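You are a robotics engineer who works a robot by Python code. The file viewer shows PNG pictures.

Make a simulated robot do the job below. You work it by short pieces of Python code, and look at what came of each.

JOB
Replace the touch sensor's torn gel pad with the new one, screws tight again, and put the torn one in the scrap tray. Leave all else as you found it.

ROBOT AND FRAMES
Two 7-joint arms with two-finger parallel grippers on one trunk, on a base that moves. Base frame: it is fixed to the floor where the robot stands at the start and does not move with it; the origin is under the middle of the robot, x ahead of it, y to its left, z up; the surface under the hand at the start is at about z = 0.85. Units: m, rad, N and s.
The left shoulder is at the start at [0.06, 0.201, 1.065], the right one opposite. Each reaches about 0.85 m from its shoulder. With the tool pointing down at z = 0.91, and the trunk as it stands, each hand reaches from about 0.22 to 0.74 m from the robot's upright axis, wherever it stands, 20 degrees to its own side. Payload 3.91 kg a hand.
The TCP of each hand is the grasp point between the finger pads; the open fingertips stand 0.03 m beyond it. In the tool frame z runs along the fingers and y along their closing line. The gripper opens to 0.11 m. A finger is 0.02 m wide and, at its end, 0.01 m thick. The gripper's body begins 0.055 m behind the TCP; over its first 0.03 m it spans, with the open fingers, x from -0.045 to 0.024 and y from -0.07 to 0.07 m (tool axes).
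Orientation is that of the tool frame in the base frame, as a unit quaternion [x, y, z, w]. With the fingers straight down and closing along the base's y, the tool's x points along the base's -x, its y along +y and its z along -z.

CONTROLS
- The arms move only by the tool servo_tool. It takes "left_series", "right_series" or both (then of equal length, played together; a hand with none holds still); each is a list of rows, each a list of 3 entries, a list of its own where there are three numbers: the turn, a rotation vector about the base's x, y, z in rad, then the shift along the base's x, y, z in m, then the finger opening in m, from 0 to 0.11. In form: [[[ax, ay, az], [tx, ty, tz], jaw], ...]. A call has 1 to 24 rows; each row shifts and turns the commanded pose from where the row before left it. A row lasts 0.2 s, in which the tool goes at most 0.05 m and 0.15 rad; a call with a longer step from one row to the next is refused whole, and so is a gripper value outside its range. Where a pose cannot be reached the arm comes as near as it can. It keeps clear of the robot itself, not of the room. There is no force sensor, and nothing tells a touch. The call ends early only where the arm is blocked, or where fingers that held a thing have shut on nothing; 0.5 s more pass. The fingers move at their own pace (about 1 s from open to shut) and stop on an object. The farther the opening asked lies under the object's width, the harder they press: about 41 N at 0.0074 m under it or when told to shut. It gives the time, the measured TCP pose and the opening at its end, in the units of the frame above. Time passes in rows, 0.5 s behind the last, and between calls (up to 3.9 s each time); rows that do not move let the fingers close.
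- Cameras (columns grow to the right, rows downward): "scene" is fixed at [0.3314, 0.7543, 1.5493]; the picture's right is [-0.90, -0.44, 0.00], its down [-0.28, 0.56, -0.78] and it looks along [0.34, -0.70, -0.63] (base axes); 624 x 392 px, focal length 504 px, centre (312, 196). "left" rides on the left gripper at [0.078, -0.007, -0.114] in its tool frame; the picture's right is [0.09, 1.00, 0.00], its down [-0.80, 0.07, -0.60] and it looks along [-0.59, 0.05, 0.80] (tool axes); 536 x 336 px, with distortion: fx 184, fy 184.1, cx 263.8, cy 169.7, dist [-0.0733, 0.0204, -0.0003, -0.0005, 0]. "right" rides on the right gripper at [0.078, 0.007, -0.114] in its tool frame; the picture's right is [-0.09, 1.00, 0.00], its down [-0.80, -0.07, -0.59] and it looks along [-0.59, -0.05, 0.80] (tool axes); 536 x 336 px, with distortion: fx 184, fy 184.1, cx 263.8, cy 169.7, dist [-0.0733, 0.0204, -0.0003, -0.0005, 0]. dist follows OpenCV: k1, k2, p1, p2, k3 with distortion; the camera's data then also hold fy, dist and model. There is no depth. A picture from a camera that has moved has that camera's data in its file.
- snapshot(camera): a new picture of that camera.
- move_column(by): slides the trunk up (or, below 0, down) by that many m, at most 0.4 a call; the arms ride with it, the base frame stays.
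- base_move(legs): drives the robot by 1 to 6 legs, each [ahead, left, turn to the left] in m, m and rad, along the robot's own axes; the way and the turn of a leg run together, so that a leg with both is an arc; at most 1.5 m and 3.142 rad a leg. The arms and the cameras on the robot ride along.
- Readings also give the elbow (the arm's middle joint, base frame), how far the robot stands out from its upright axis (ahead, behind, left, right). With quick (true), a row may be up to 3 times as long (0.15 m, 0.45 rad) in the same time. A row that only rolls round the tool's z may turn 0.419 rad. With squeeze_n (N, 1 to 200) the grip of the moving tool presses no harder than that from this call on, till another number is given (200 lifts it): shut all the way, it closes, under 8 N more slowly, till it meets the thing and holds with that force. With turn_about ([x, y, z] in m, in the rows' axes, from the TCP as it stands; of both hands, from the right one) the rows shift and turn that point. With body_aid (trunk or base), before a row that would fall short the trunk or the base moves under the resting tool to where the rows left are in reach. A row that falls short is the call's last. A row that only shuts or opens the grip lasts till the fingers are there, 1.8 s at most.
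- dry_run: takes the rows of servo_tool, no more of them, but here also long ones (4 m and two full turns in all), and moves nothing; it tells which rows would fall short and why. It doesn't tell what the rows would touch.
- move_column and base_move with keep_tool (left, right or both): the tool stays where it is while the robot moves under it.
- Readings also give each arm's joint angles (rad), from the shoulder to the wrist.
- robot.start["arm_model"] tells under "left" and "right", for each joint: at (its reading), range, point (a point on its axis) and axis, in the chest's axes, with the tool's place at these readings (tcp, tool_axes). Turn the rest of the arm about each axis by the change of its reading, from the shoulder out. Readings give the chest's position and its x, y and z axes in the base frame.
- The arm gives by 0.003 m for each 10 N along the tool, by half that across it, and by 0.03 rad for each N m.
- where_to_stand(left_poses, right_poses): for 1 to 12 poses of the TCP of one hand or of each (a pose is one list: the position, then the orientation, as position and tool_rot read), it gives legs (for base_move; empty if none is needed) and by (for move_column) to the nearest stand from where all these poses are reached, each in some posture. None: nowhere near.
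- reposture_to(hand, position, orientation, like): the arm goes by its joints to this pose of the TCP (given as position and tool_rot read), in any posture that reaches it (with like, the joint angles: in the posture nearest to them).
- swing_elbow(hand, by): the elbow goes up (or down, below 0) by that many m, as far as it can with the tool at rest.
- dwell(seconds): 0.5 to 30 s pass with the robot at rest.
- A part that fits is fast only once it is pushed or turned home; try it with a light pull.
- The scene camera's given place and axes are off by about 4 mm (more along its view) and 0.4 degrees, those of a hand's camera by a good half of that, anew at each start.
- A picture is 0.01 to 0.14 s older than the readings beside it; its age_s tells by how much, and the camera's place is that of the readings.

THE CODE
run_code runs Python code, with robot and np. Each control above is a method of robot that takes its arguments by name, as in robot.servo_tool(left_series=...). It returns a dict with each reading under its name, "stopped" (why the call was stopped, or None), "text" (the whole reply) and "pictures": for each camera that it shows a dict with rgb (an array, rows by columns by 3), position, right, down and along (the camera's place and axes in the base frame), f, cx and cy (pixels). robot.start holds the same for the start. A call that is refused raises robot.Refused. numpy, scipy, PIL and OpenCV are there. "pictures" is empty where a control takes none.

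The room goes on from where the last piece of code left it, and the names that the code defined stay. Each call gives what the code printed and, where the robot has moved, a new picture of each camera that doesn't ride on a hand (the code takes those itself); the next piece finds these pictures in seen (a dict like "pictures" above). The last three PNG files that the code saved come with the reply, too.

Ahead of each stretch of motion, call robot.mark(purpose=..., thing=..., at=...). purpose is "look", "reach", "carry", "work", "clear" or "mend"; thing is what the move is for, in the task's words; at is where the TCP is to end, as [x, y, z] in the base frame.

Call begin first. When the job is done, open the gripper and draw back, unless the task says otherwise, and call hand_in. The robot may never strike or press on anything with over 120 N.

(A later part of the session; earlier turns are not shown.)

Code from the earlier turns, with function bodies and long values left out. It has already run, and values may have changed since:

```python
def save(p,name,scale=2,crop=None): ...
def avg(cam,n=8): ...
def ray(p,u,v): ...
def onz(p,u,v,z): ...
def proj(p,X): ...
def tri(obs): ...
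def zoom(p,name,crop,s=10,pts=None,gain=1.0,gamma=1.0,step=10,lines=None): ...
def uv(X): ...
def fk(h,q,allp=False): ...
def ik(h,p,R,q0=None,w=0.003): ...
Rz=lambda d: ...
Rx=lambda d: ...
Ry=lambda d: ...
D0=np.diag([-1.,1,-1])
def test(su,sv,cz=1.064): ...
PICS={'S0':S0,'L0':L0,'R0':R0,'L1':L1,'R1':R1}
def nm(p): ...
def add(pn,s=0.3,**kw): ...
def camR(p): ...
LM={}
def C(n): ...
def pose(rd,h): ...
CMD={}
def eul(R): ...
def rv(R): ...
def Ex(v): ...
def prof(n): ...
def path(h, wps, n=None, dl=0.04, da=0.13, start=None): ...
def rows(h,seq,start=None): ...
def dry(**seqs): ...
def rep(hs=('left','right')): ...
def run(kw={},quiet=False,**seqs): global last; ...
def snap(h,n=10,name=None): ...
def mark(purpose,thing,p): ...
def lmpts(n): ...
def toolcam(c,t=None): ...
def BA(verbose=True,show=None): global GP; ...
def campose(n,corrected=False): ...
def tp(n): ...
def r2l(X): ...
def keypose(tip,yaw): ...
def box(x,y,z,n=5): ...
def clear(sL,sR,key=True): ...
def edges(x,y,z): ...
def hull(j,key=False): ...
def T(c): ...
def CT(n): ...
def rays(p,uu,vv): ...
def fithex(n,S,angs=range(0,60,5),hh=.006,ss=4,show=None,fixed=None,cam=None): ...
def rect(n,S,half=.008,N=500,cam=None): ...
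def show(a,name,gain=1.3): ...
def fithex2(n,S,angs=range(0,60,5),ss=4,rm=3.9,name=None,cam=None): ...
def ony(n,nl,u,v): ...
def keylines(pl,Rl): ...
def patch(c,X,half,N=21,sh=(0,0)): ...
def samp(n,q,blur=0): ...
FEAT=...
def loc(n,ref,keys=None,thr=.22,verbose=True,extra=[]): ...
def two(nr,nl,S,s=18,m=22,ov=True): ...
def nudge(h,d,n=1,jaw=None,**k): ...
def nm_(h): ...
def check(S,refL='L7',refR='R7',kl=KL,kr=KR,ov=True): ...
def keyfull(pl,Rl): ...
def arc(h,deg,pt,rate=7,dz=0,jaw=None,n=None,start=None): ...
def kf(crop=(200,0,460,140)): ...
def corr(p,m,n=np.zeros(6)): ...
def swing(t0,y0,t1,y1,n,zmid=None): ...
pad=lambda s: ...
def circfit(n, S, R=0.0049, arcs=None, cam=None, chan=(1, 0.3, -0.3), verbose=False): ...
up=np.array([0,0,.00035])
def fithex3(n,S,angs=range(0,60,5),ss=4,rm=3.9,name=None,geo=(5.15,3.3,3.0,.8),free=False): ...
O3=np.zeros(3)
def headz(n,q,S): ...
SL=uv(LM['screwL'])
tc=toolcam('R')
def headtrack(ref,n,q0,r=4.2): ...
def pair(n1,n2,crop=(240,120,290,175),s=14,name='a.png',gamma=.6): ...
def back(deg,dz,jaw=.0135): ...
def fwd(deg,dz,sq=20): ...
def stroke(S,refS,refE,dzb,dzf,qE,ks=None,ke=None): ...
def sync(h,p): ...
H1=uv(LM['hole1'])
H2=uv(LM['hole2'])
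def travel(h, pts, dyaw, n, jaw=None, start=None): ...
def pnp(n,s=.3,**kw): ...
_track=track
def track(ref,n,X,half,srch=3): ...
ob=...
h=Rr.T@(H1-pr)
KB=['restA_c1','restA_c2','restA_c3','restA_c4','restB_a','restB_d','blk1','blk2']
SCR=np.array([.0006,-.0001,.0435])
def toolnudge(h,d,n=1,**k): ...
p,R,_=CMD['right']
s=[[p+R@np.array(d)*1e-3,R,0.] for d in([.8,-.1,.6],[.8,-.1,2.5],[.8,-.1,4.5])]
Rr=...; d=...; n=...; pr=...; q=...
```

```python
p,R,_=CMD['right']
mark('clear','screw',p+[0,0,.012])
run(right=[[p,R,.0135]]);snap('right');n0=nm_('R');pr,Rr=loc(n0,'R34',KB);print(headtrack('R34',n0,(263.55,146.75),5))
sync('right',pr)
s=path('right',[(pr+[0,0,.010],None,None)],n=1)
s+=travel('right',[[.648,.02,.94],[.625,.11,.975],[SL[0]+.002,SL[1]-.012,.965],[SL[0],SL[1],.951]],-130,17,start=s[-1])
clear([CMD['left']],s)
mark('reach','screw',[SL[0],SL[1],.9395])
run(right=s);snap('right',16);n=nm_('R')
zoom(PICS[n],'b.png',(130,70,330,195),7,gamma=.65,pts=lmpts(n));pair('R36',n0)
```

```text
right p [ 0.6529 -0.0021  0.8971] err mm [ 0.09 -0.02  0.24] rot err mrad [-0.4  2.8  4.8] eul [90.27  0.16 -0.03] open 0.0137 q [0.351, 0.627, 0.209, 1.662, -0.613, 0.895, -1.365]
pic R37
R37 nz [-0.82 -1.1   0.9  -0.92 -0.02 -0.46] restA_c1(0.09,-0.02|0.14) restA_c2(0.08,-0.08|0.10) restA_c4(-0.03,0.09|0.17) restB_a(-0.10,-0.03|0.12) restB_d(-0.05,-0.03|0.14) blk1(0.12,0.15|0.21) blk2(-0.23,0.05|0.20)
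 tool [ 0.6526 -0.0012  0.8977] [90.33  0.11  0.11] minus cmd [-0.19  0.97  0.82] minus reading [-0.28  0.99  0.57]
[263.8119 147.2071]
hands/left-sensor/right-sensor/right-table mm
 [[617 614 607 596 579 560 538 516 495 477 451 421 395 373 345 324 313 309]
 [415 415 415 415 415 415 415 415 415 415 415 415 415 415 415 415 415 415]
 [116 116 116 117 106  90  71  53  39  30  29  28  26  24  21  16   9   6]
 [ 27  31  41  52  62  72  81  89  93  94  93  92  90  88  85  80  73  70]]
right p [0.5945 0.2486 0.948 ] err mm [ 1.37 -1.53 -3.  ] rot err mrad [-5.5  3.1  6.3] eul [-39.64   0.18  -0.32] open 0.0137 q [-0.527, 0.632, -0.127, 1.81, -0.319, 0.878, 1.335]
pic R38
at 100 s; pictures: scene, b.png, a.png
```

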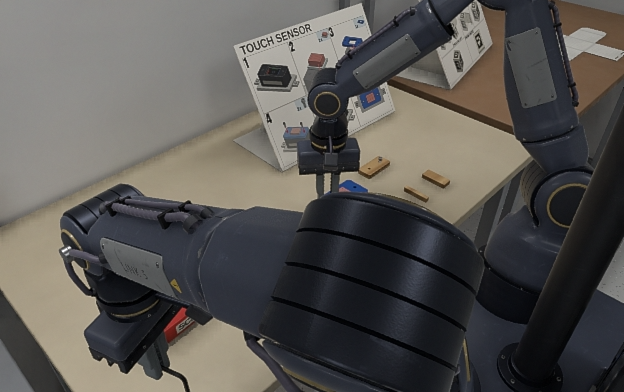

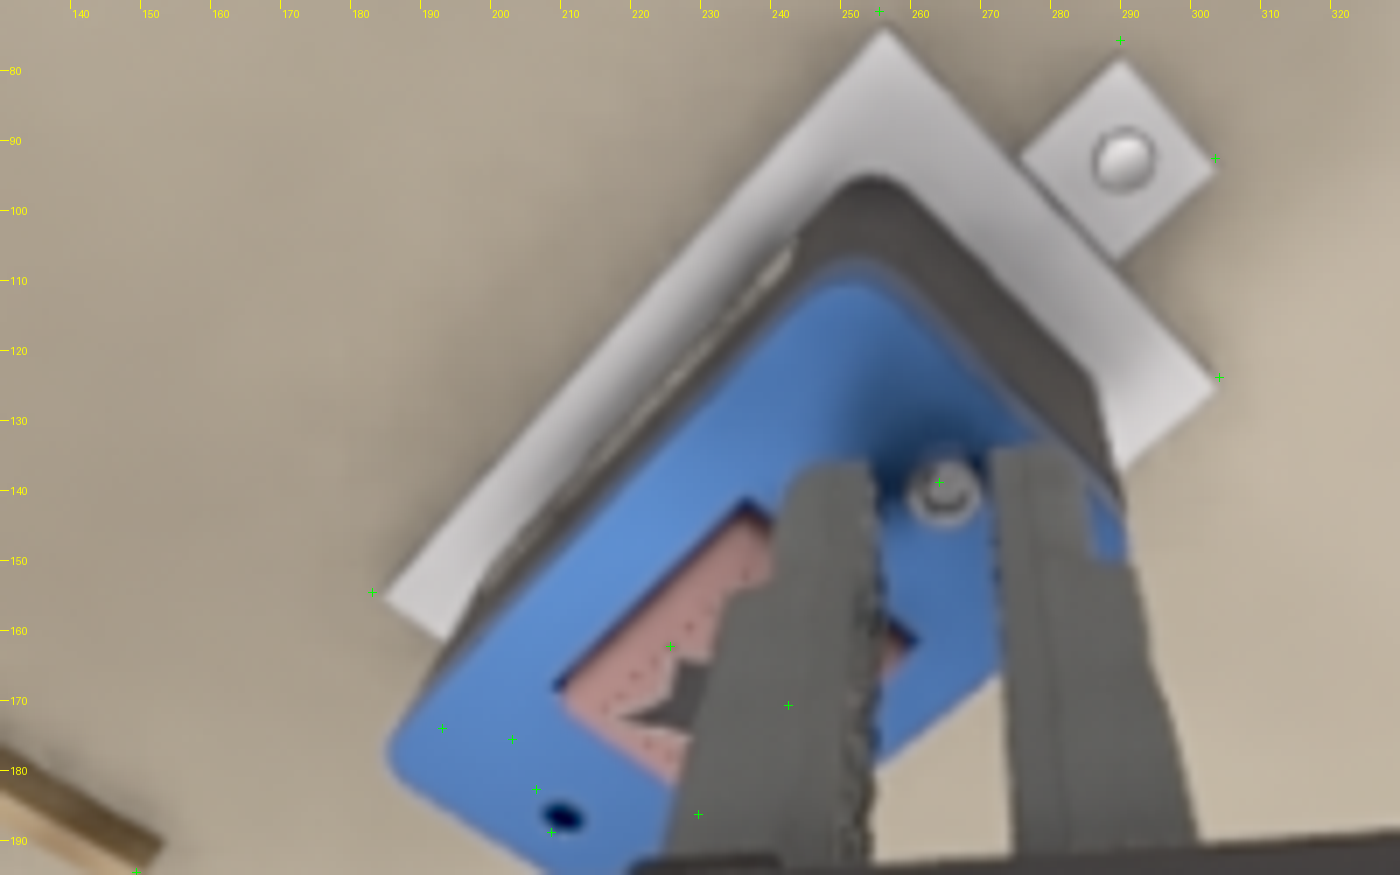

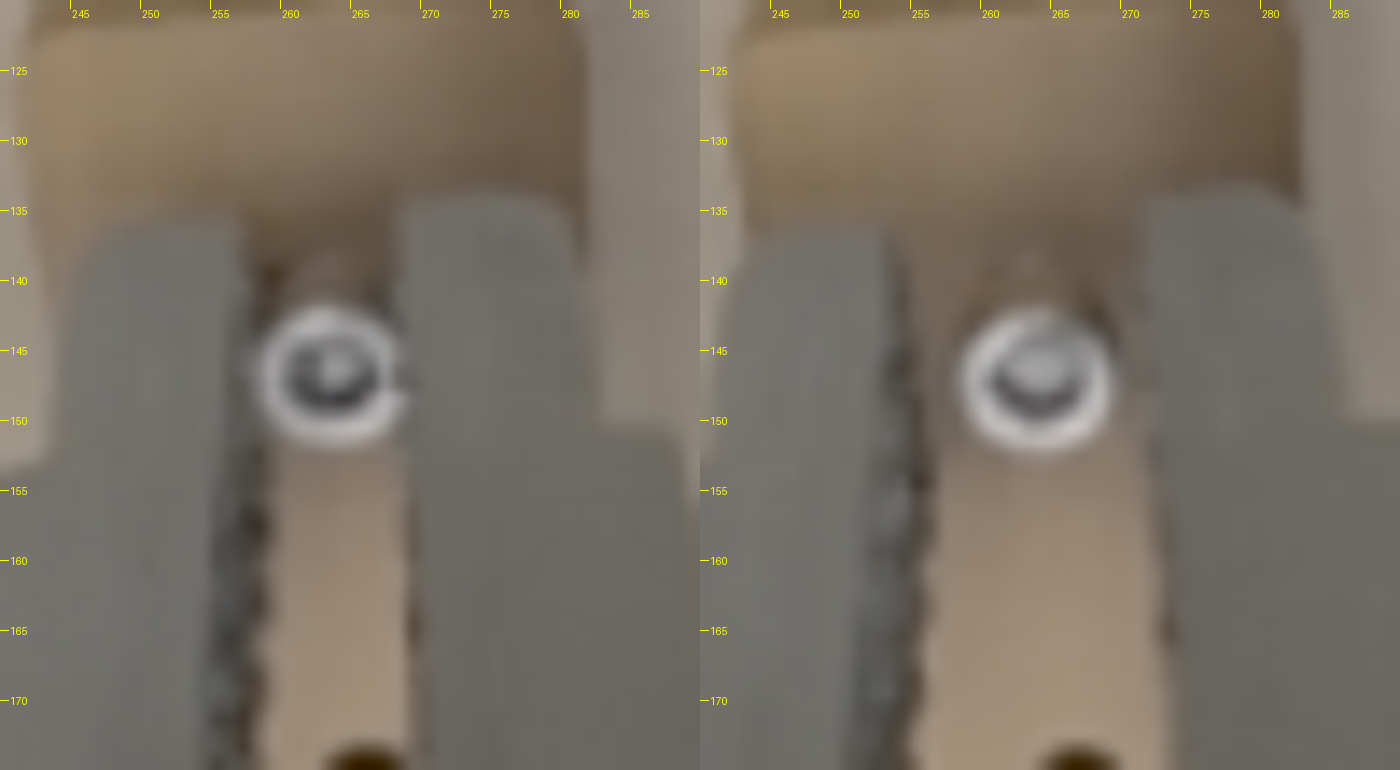

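```python
ob=dict(pl_c=(256.4,73.4),pl_d=(304.2,125),pl_b=(184.5,155.6),tabL_c=(290.1,78.1),tabL_d=(304.1,94.4))
add('R38',**ob);pr,Rr=pnp('R38',**ob)
q=circfit('R38',SL+up,verbose=True);add('R38',.2,screwL=tuple(q-[0,.2]))
h=Rr.T@(SL+up-pr);h2=onz(tc,*q,h[2]);print(h,h2)
sync('right',pr)
```

```text
R38 nz [-1.36  1.45  0.96  0.22  0.34 -0.27] pl_c(-0.05,0.16|0.30) pl_d(0.18,0.23|0.30) pl_b(-0.20,-0.05|0.30) tabL_c(0.25,-0.36|0.30) tabL_d(-0.24,-0.09|0.30)
 tool [0.5936 0.2485 0.9494] [-39.81   0.23  -0.19] minus cmd [ 0.46 -1.62 -1.64] minus reading [-0.92 -0.09  1.36]
circ R38 [0.5932 0.2501 0.9141] R 4.72 rms 0.07 [264.8982 140.7381]
[0.0014 0.0011 0.0353] [0.0012 0.0012 0.0353]
at 100 s; pictures: none, as the robot has not moved
```

```python
KFL=['pl_c','pl_d','pl_b','tabL_c','tabL_d']
toolnudge('right',[1.1,1.0,9.8],n=2);snap('right');n=nm_('R');pr,Rr=loc(n,'R38',KFL)
q=circfit(n,SL+up,verbose=True);h=Rr.T@(SL+up-pr);h2=onz(tc,*q,h[2]);print(h,h2);sync('right',pr)
zoom(PICS[n],'a.png',(225,115,305,185),9,gamma=.6)
```

```text
right p [0.5926 0.2508 0.9409] err mm [-0.76  0.84  1.34] rot err mrad [-5.5  3.1  6.3] eul [-39.64   0.18  -0.32] open 0.0137 q [-0.529, 0.649, -0.131, 1.819, -0.323, 0.853, 1.342]
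pic R39
R39 nz [-0.35  0.68  0.34  0.74 -0.33 -0.55] pl_c(-0.09,-0.03|0.10) pl_d(-0.06,0.07|0.09) pl_b(0.04,-0.07|0.13) tabL_c(0.00,-0.04|0.07) tabL_d(0.16,0.06|0.09)
 tool [0.5928 0.2503 0.9407] [-39.74   0.18  -0.33] minus cmd [-0.61  0.34  1.16] minus reading [ 0.15 -0.5  -0.18]
circ R39 [0.5932 0.2502 0.9141] R 4.75 rms 0.13 [264.1959 147.1098]
[-0.0004  0.0002  0.0266] [-0.0004  0.0004  0.0266]
at 101 s; pictures: scene, a.png
```

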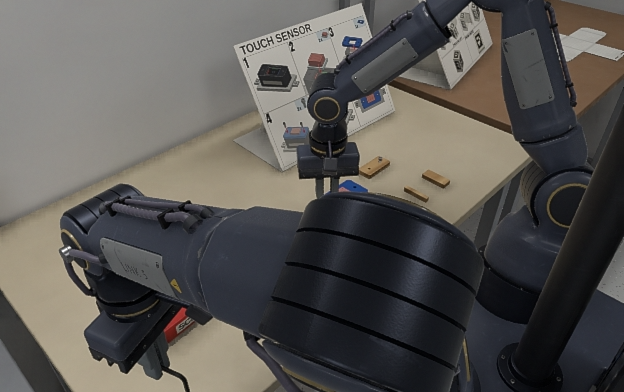

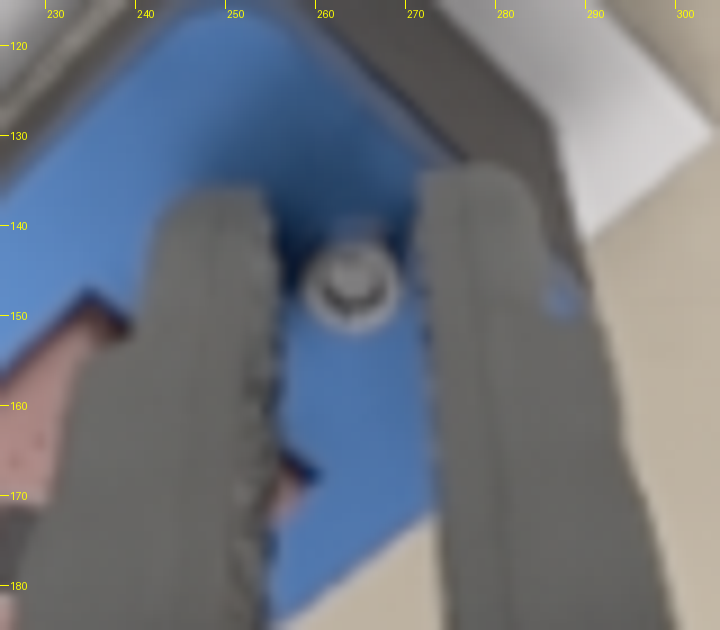

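```python
p,R,_=CMD['right'];t=p+R@[-.0002,.0002,.0009]
s=[[t,R,.0135],[t,R,0.]];s+=arc('right',250,O3,rate=23.5,dz=.0007,start=s[-1])
dry(right=s);mark('work','screw',s[-1][0]+[0,0,.005])
run(right=s);snap('right');nE=nm_('R')
back(-300,0);snap('right');nS=nm_('R')
zoom(PICS[nE],'a.png',(190,70,400,195),7,gamma=.65,pts=lmpts(nE));zoom(PICS[nS],'b.png',(190,70,340,195),7,gamma=.65,pts=lmpts(nS))
pr,Rr=loc(nS,'R39',KFL);q=circfit(nS,SL+[0,0,.001]);print(q,'rise',(headz(nS,q,SL)-SL)*1e3,(pr-SL)*1e3)
```

```text
every row is in reach
right p [0.5919 0.2507 0.9402] err mm [-1.13  0.35 -0.32] rot err mrad [5.5 2.4 5. ] eul [-149.71    0.14    0.31] open 0.0089 q [0.15, 0.81, 0.796, 1.822, -0.953, 1.154, -2.541]
pic R40
right p [0.5919 0.2503 0.9404] err mm [-1.1  -0.06 -0.12] rot err mrad [2.4 3.2 3.2] eul [-89.82   0.19   0.13] open 0.0141 q [-0.67, 0.668, -0.325, 1.822, -0.166, 0.822, 2.086]
pic R41
R41 nz [ 0.96  1.01  0.44  0.24 -0.38 -0.12] pl_d(0.17,0.12|0.18) tabL_c(0.03,-0.07|0.12) tabL_d(-0.15,-0.01|0.14)
 tool [0.5935 0.2499 0.9402] [-89.85   0.1    0.01] minus cmd [ 0.47 -0.4  -0.34] minus reading [ 1.57 -0.34 -0.22]
[263.5316 147.1349] rise [ 0.1933 -0.0179  0.8173] [ 0.3914 -0.1778 26.4484]
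at 109 s; pictures: scene, a.png, b.png
```

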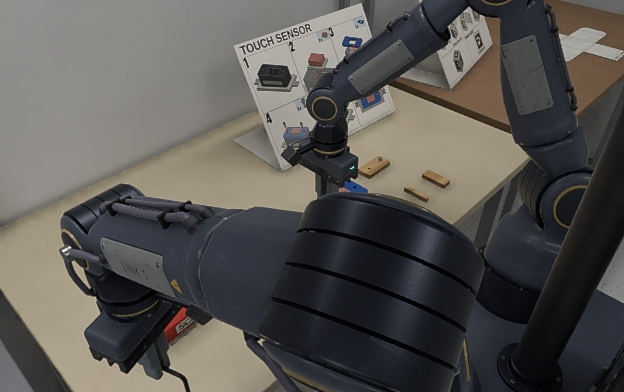

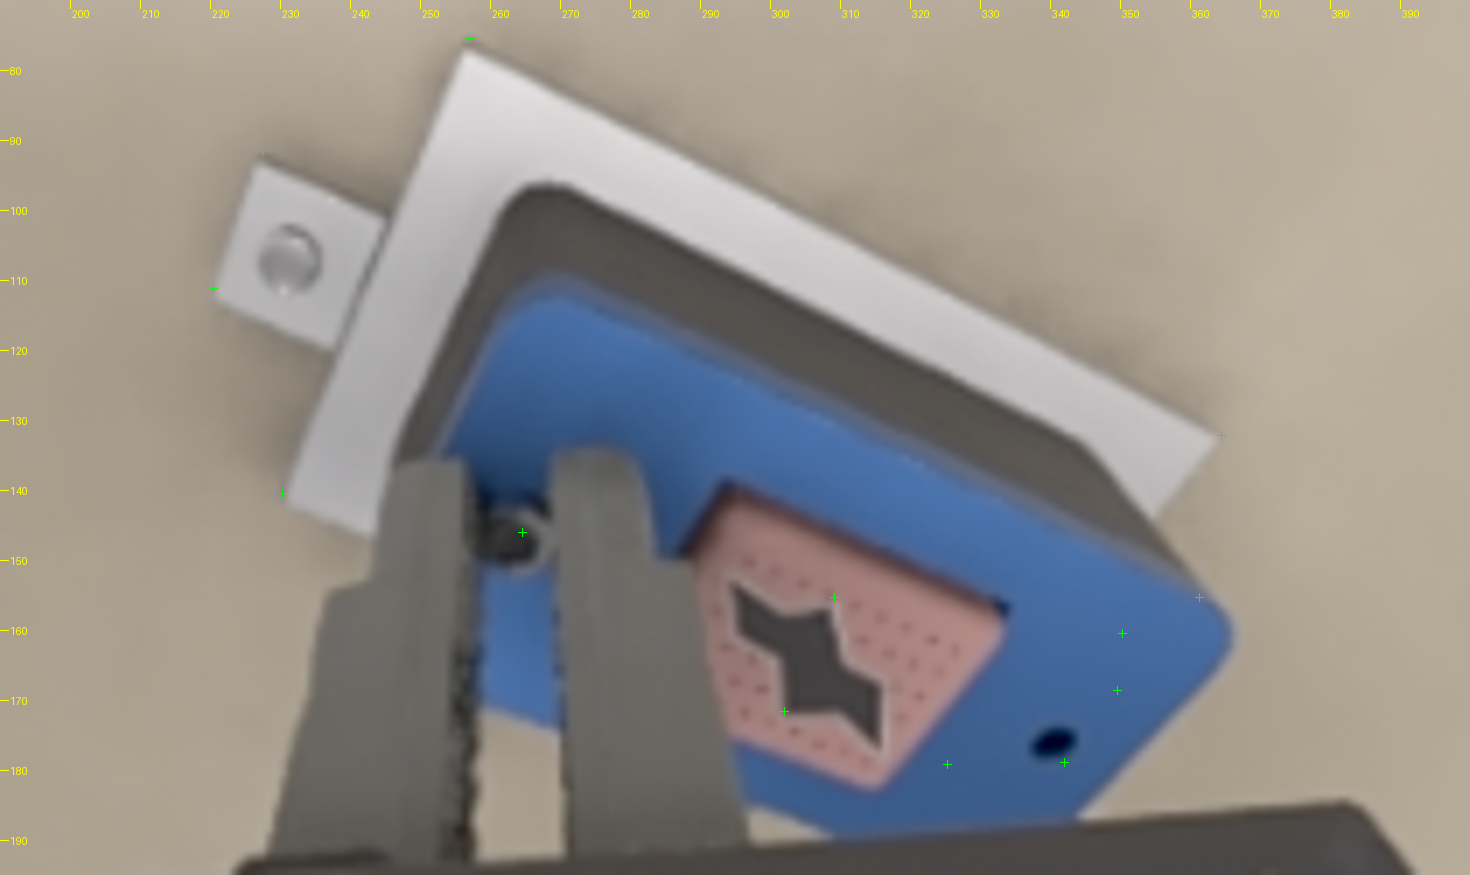

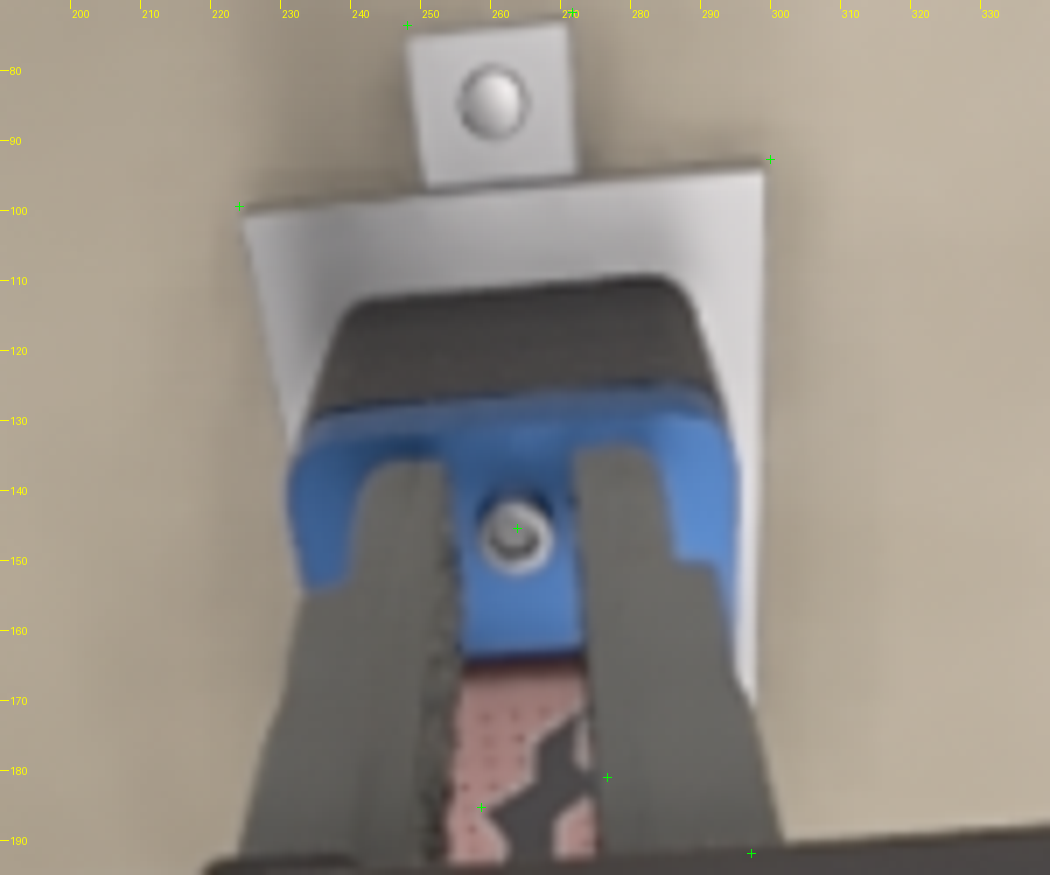

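```python
ob=dict(pl_c=(224.4,100.5),pl_d=(299.2,93.8),tabL_c=(247.8,75.3),tabL_d=(271.2,73.2));add('R41',**ob);pnp('R41',**ob)
ob=dict(pl_c=(230.4,141.6),pl_d=(256.5,76.3),tabL_c=(220.1,112.4),tabL_d=(226.6,92.8),pl_a=(364.3,132));add('R40',**ob);pnp('R40',**ob)
for i in range(3):
    fwd(300,.00083);back(-300,0);snap('right');n=nm_('R')
    pr,Rr=loc(n,'R41',KFL,verbose=False);q=circfit(n,SL+[0,0,.002+.0008*i]);print(q,'rise',(headz(n,q,SL)-SL)*1e3,(pr-SL)*1e3)
    if np.linalg.norm((pr-SL)[:2])>.0011 or not(.0235<pr[2]-SL[2]-.00199-.00083*i<.0268): print('check');break
print(i);pair('R41',n)
```

```text
R41 nz [ 0.89  1.02  0.96  0.24 -0.26 -0.12] pl_c(-0.26,0.13|0.30) pl_d(0.13,0.12|0.30) tabL_c(0.08,-0.33|0.30) tabL_d(0.02,-0.03|0.30)
 tool [0.5934 0.2499 0.9407] [-89.85   0.11   0.01] minus cmd [ 0.39 -0.41  0.18] minus reading [ 1.49 -0.35  0.3 ]
R40 nz [ 0.75 -0.41 -0.49 -0.67 -0.39 -2.98] pl_c(-0.32,-0.20|0.30) pl_d(0.04,0.17|0.30) tabL_c(-0.06,-0.20|0.30) tabL_d(0.50,-0.20|0.30) pl_a(-0.02,0.66|0.30)
 tool [0.5932 0.2505 0.9401] [-149.84    0.19    0.23] minus cmd [ 0.18  0.15 -0.47] minus reading [ 1.31 -0.2  -0.14]
right p [0.5947 0.2505 0.9417] err mm [1.65 0.2  0.35] rot err mrad [1.  2.6 9. ] eul [-149.48    0.15    0.06] open 0.0088 q [0.152, 0.813, 0.806, 1.82, -0.958, 1.162, -2.539]
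right p [0.5949 0.2499 0.9419] err mm [ 1.87 -0.46  0.55] rot err mrad [-1.3  8.4 -1.3] eul [-90.07   0.48  -0.08] open 0.0139 q [-0.674, 0.672, -0.333, 1.812, -0.155, 0.836, 2.077]
pic R43
 tool [0.5944 0.2495 0.941 ] [-90.08   0.55  -0.  ] minus cmd [ 1.38 -0.84 -0.34] minus reading [-0.49 -0.38 -0.89]
[262.7455 146.8186] rise [ 0.2649 -0.0316  1.7663] [ 1.3024 -0.6229 27.278 ]
check
0
at 117 s; pictures: scene, a.png
```

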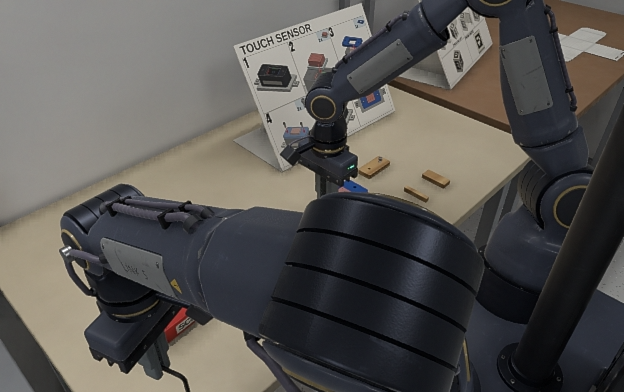

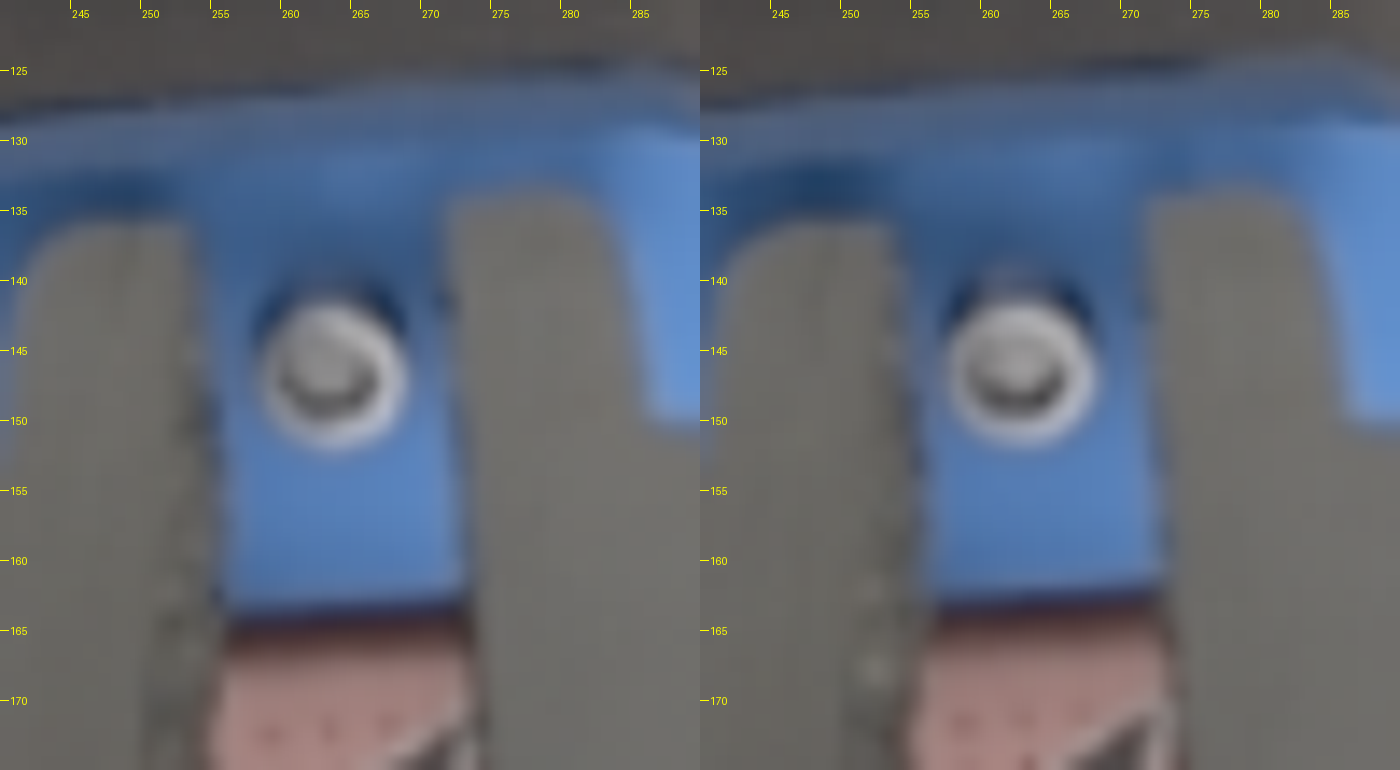

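```python
def level(h,Ract):
    # take the measured attitude as the commanded one, return the upright attitude of the same yaw
    CMD[h][1]=Ract;return Rz(eul(Ract)[0])@D0
def fwd2(pr,Rr,target,deg,dz,gain=.8,sq=20):
    sync('right',pr);R=level('right',Rr);t=pr+gain*(np.array(target)-pr)
    s=[[t,R,CMD['right'][2]],[t,R,0.]];s+=arc('right',deg,O3,rate=23.5,dz=dz,start=s[-1]);run(right=s,kw=dict(squeeze_n=sq))
SLc=SL+[.0002,0,0]
for i in (1,2):
    fwd2(pr,Rr,SLc+[0,0,.0255+.00116+.00083*i],300,.00083);back(-300,0);snap('right');n=nm_('R')
    pr,Rr=loc(n,'R41',KFL,verbose=False);q=circfit(n,SL+[0,0,.002+.0008*i]);print(q,'rise',(headz(n,q,SL)-SL)*1e3,(pr-SL)*1e3)
    if np.linalg.norm((pr-SL)[:2])>.002: print('check');break
print(i);pair('R41',n)
```

```text
right p [0.593  0.2512 0.9421] err mm [-0.54  1.26  0.09] rot err mrad [-6.3 -0.6  6.4] eul [-149.71   -0.04   -0.36] open 0.0089 q [0.143, 0.808, 0.801, 1.82, -0.958, 1.168, -2.532]
right p [0.5935 0.2512 0.9416] err mm [-0.01  1.22 -0.41] rot err mrad [-2.8 -0.4  4.5] eul [-89.82  -0.03  -0.16] open 0.0137 q [-0.67, 0.665, -0.319, 1.822, -0.175, 0.824, 2.096]
pic R45
 tool [0.5935 0.2504 0.942 ] [-89.97  -0.08  -0.  ] minus cmd [-0.06  0.43  0.  ] minus reading [-0.05 -0.79  0.41]
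[263.5191 147.5986] rise [ 0.194  -0.0173  2.6123] [ 0.3627  0.3048 28.2808]
right p [0.5929 0.2504 0.9432] err mm [-0.49  0.19  0.33] rot err mrad [-1.  -2.6  8.5] eul [-149.48   -0.15   -0.06] open 0.0085 q [0.154, 0.808, 0.813, 1.822, -0.962, 1.169, -2.532]
right p [0.5926 0.2503 0.9431] err mm [-0.78  0.1   0.23] rot err mrad [ 1.6 -1.2 -2.9] eul [-90.14  -0.07   0.09] open 0.0132 q [-0.668, 0.66, -0.316, 1.824, -0.175, 0.827, 2.1]
pic R47
 tool [0.5928 0.2502 0.9435] [-90.13  -0.2    0.13] minus cmd [-0.54  0.03  0.61] minus reading [ 0.24 -0.06  0.39]
[264.0909 146.8917] rise [ 0.0929 -0.0077  3.2084] [-0.3064  0.0941 29.7565]
2
at 134 s; pictures: scene, a.png
```

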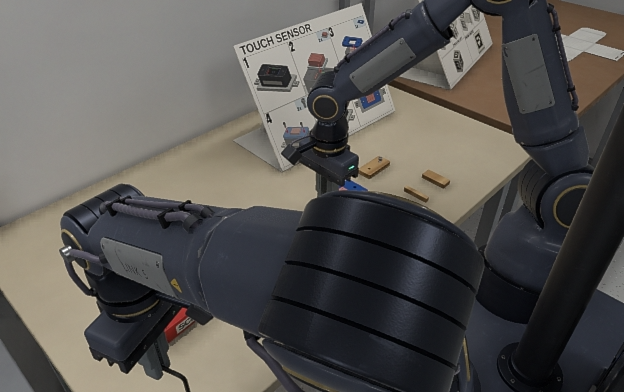

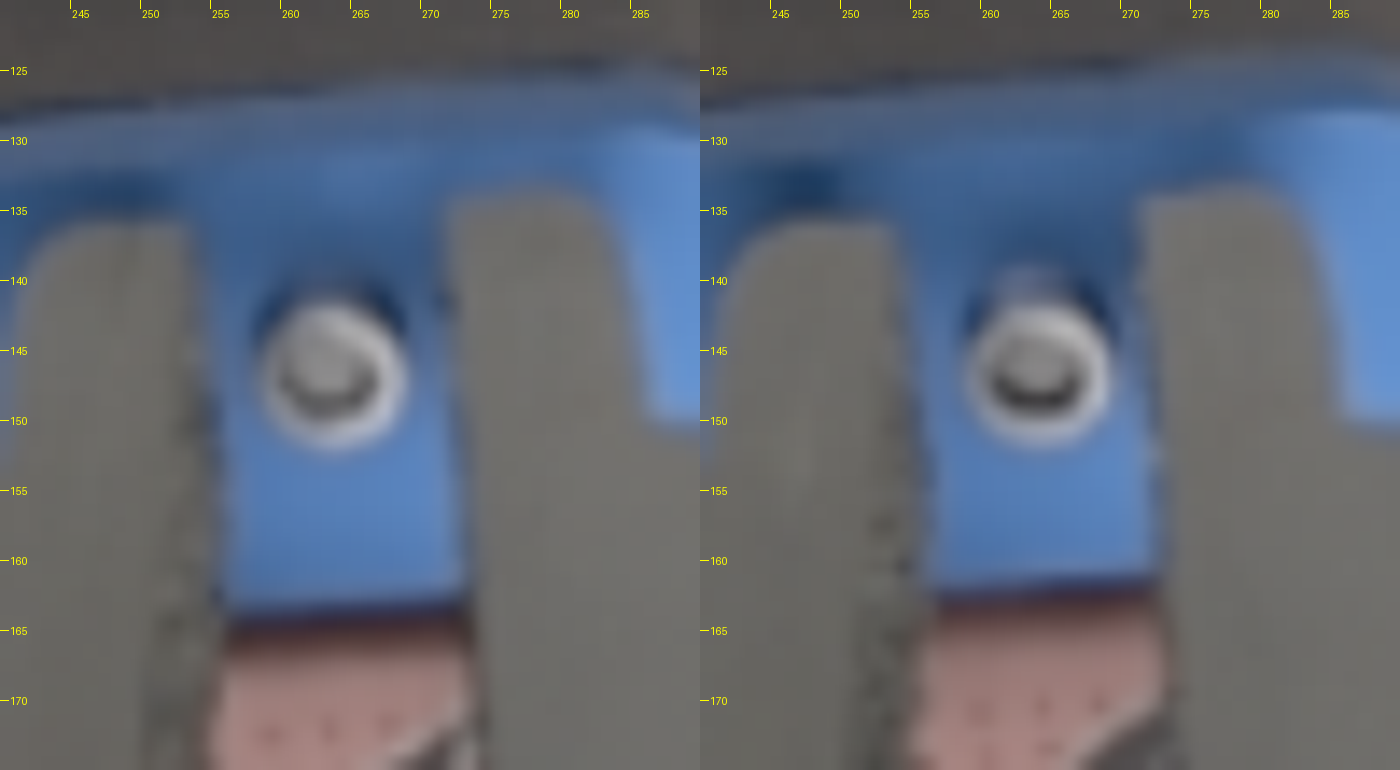

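```python
z0=SL[2]+.0252+.0035
fwd2(pr,Rr,[SLc[0],SLc[1],z0],300,.0035);snap('right');n=nm_('R')
pr,Rr=loc(n,'R40',KFL+['pl_a']);print('hand rose',(pr[2]-z0)*1e3,headtrack('R40',n,(263.5,147),5));pair('R40',n)
```

```text
right p [0.594  0.2493 0.9461] err mm [ 0.84 -0.85 -0.04] rot err mrad [-2.2 10.   5.4] eul [-149.83    0.57   -0.13] open 0.0086 q [0.154, 0.808, 0.815, 1.81, -0.948, 1.185, -2.543]
pic R48
R48 nz [ 1.69  1.05 -1.14  0.16 -0.29 -0.04] pl_c(0.07,-0.05|0.17) pl_d(-0.07,-0.03|0.09) pl_b(-2.13,3.95|0.12) tabL_c(0.06,-0.03|0.10) tabL_d(0.04,0.10|0.12) pl_a(0.06,-0.25|0.11)
 tool [0.5938 0.2492 0.9463] [-149.79    0.51   -0.24] minus cmd [ 0.58 -0.91  0.14] minus reading [-0.26 -0.06  0.18]
hand rose 3.8511350549264023 [263.3886 145.88  ]
at 138 s; pictures: scene, a.png
```

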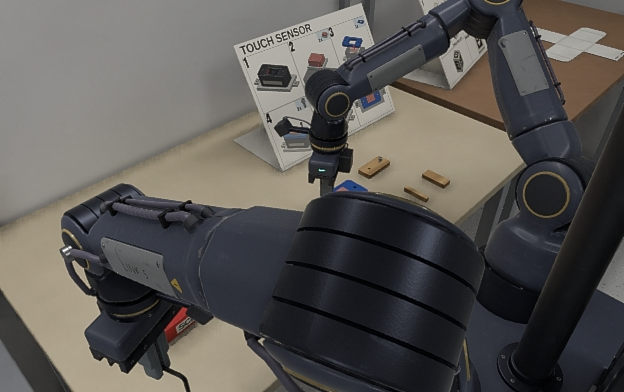

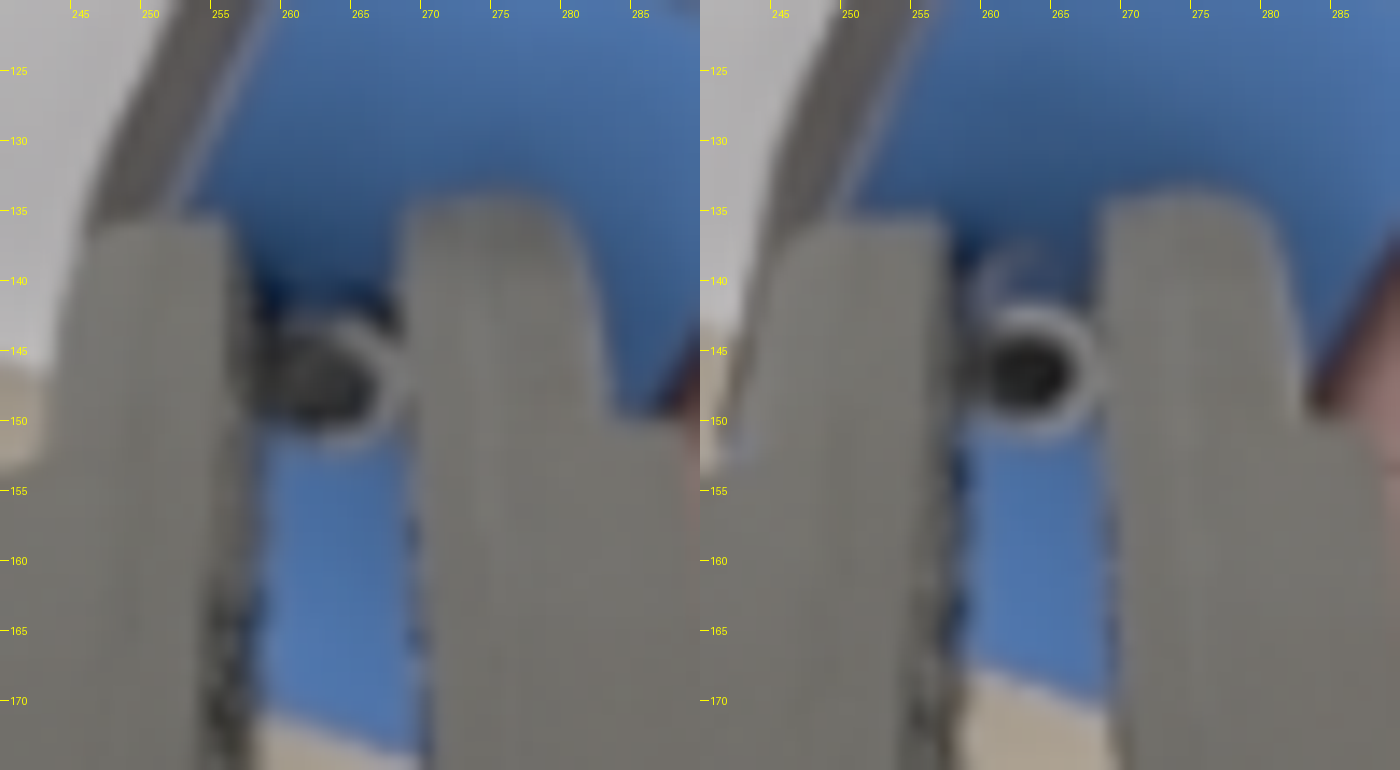

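```python
sync('right',pr)
mark('carry','screw',[H2[0],H2[1],.898])
nudge('right',[0,0,4]);snap('right',6);n=nm_('R');p2,_=loc(n,'R48',['pl_c','pl_d','tabL_c','tabL_d','pl_a']);q=headtrack('R48',n,(263.5,146.4),5);print(q)
if p2[2]-pr[2]>.003 and abs(q[1]-146.4)<.5:
    sync('right',p2)
    s=path('right',[(p2+[0,0,.010],None,None)],n=1)
    s+=travel('right',[[.60,.225,.972],[H2[0]-.012,H2[1]+.045,.957],[H2[0]-.001,H2[1]+.003,.928],[H2[0],H2[1]-.0008,.917]],-120,16,start=s[-1])
    # level the tool on the way
    for i,q_ in enumerate(s[1:]): q_[1]=Ex(np.radians([.18,-.5,0])*(i+1)/16)@q_[1]
    clear([CMD['left']],s);run(right=s);snap('right',16);n=nm_('R')
    zoom(PICS[n],'a.png',(220,10,440,195),7,gamma=.65,pts=lmpts(n))
    zoom(PICS[n],'b.png',(240,80,290,160),14,gamma=.65,pts=lmpts(n),step=5)
else: pair('R48',n)
```

```text
right p [0.5931 0.2487 0.9513] err mm [-0.72 -0.47  1.02] rot err mrad [-4.1  9.1  5.4] eul [-149.82    0.52   -0.23] open 0.0086 q [0.154, 0.799, 0.82, 1.806, -0.939, 1.192, -2.548]
pic R49
R49 nz [ 0.45 -0.5   0.76 -0.18 -0.04  0.47] pl_c(-0.04,0.01|0.15) pl_d(0.01,-0.02|0.05) tabL_c(0.03,0.02|0.08) tabL_d(-0.02,0.02|0.08) pl_a(0.02,-0.01|0.11)
 tool [0.5941 0.2492 0.9507] [-149.9     0.55   -0.26] minus cmd [ 0.29 -0.03  0.46] minus reading [ 1.01  0.44 -0.56]
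[263.5005 146.4205]
hands/left-sensor/right-sensor/right-table mm
 [[342 346 355 364 377 396 422 450 480 508 529 547 562 575 580 581 580]
 [415 415 415 415 415 415 415 415 415 415 415 415 415 415 415 415 415]
 [ 16  18  23  27  27  26  24  22  21  35  53  69  85  96  94  90  88]
 [ 80  82  87  91  91  90  88  86  83  80  76  70  62  52  44  38  36]]
right p [0.6535 0.0381 0.9172] err mm [0.64 1.03 0.2 ] rot err mrad [0.1 6.4 5.5] eul [90.18 -0.13  0.19] open 0.0086 q [0.394, 0.621, 0.408, 1.691, -0.721, 0.979, -1.19]
pic R50
at 143 s; pictures: scene, a.png, b.png
```

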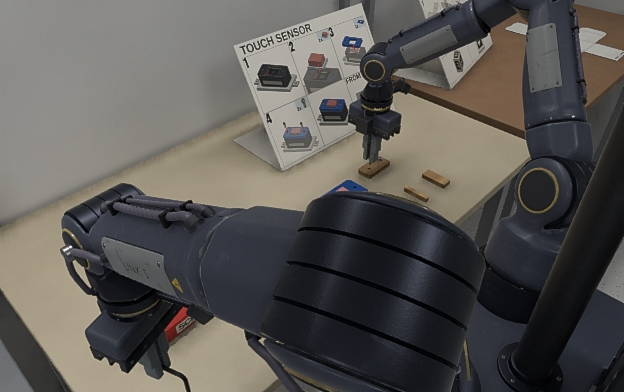

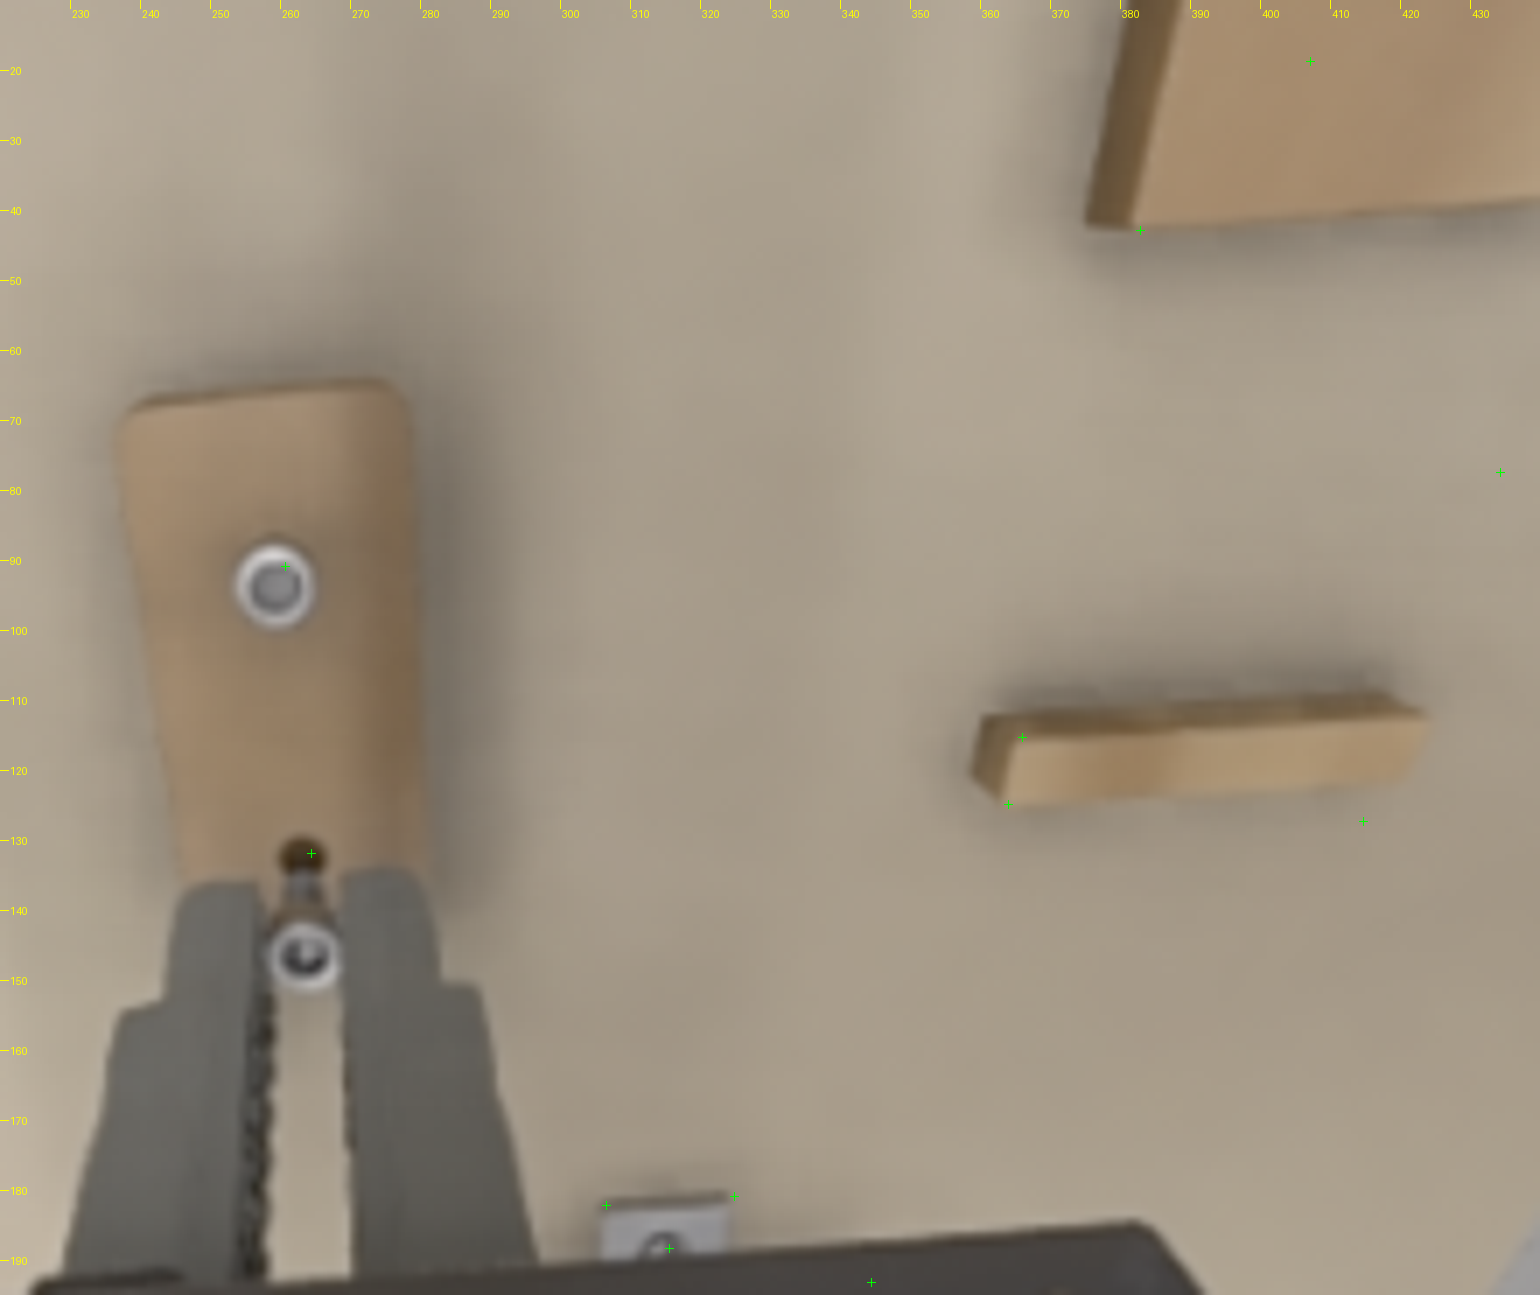

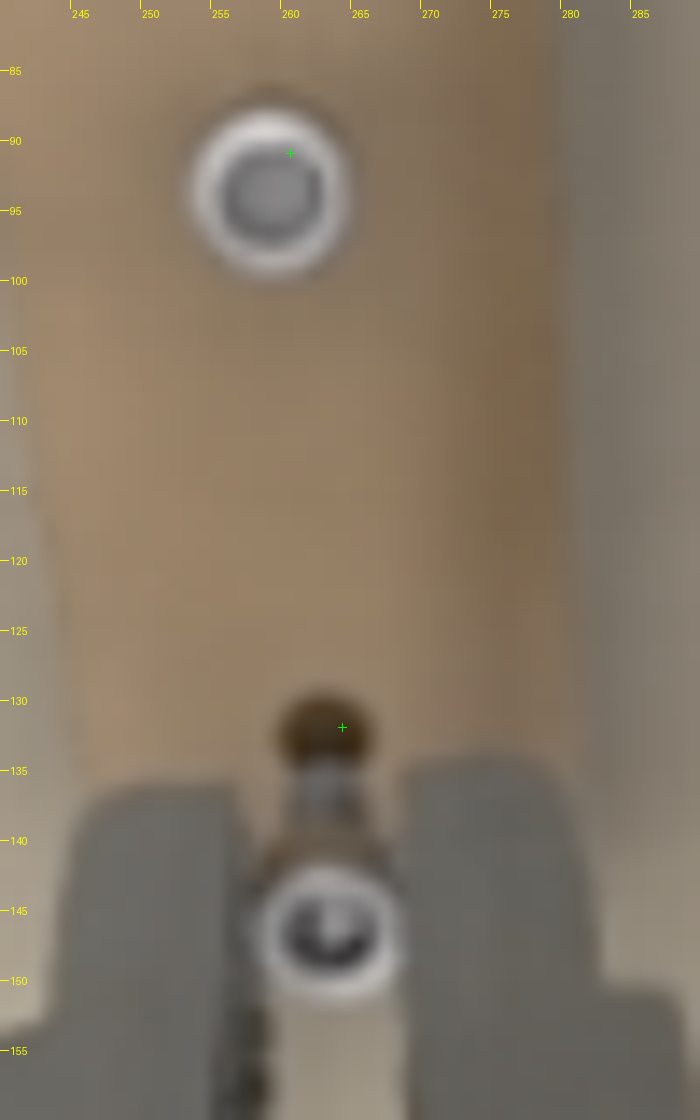

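```python
ob=dict(hole2=(263.2,132.6),restA_c2=(381.6,42.7),restB_a=(365.2,115.8),restB_d=(363,125.2),tabR_a=(305.6,183),tabR_b=(324,181.7))
add('R50',**ob);pr,Rr=pnp('R50',**ob);sync('right',pr);CMD['right'][1]=Rz(90)@D0
SCR=np.array([.0009,-.0001,.0438]);d=(Rr.T@(H2-pr)-SCR)*1e3;print(d)
FEAT['s1']=(onz(CT('R50'),259.3,93.6,.8722),.007)
KB2=['restA_c2','restA_c3','restB_a','restB_d','blk1','blk2','s1']
def blkcheck():
    snap('right');n=nm_('R');pr,Rr=loc(n,'R50',KB2);d=(Rr.T@(H2-pr)-SCR)*1e3;q=headtrack('R50',n,(263.5,146.4),5);print('hole-tip',d,q);return n,pr,d,q
toolnudge('right',[d[0],d[1],d[2]-1.2],n=2);n,pr,d,q=blkcheck();n0=n
if np.hypot(d[0],d[1])<1.0:
    p,R,_=CMD['right'];run(right=[[p+R@np.array([d[0]*.7,d[1]*.7,z])*1e-3,R,0.] for z in(.6,2.5,d[2]+3)]);n,pr,d,q=blkcheck()
    if d[2]<-2 and abs(q[1]-146.4)<.5:
        toolnudge('right',[0,0,7.8+d[2]],n=2);n,pr,d,q=blkcheck()
pair(n0,n)
```

```text
R50 nz [-1.29  0.56 -1.02 -0.32  0.59 -0.27] hole2(-0.20,-0.08|0.30) restA_c2(0.13,0.30|0.30) restB_a(-0.11,-0.10|0.30) restB_d(0.12,0.12|0.30) tabR_a(0.06,-0.13|0.30) tabR_b(0.05,-0.22|0.30)
 tool [0.6521 0.0377 0.9177] [90.16 -0.07  0.25] minus cmd [-0.79  0.63  0.68] minus reading [-1.43 -0.4   0.48]
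[-0.8272 -0.6224 11.7036]
right p [0.6531 0.0384 0.9067] err mm [ 0.4  -0.14 -0.47] rot err mrad [ 3.2 -2.4  6. ] eul [90.34 -0.13  0.19] open 0.0086 q [0.393, 0.642, 0.396, 1.698, -0.735, 0.955, -1.18]
pic R51
R51 nz [-1.96 -1.16  0.12 -0.78  0.2   0.45] restA_c2(0.05,0.05|0.12) restB_a(-0.00,-0.04|0.12) restB_d(-0.03,-0.19|0.17) blk1(0.08,0.01|0.11) blk2(-0.13,0.02|0.11)
 tool [0.652  0.0388 0.9071] [90.35 -0.08  0.31] minus cmd [-0.72  0.28 -0.08] minus reading [-1.12  0.42  0.4 ]
hole-tip [ 0.2827 -0.7197  1.1193] [263.4828 146.4235]
right p [0.6529 0.0381 0.903 ] err mm [-0.33 -0.23 -0.05] rot err mrad [ 3.2 -2.4  6. ] eul [90.34 -0.13  0.19] open 0.0086 q [0.393, 0.649, 0.393, 1.702, -0.742, 0.944, -1.176]
pic R52
R52 nz [-1.87 -0.12  0.5  -0.38 -0.23 -0.31] restA_c2(0.13,-0.16|0.14) restA_c3(-0.09,0.10|0.21) restB_a(0.01,0.07|0.17) restB_d(-0.11,-0.10|0.19) blk1(0.38,0.02|0.15) blk2(-0.37,0.06|0.16)
 tool [0.6518 0.0387 0.9032] [90.29 -0.22  0.22] minus cmd [-1.43  0.36  0.11] minus reading [-1.1   0.58  0.16]
hole-tip [ 0.0733 -0.8328 -2.8071] [263.482  146.4263]
right p [0.6536 0.0381 0.8986] err mm [ 0.4  -0.2   0.54] rot err mrad [ 3.2 -2.4  7.6] eul [90.43 -0.13  0.19] open 0.0086 q [0.394, 0.658, 0.387, 1.7, -0.747, 0.934, -1.175]
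pic R53
R53 nz [-0.58 -0.76 -0.04 -0.35 -0.73 -1.23] restA_c2(0.39,-0.16|0.17) restA_c3(-0.19,0.22|0.19) restB_a(0.18,0.06|0.20) restB_d(0.01,-0.10|0.15) blk1(-0.01,0.03|0.18) blk2(-0.15,-0.02|0.17)
 tool [0.6522 0.038  0.8986] [90.34 -0.18  0.29] minus cmd [-1.02 -0.3   0.56] minus reading [-1.42 -0.1   0.01]
hole-tip [-0.551  -0.4678 -7.3573] [263.4983 146.4265]
at 145 s; pictures: scene, a.png
```

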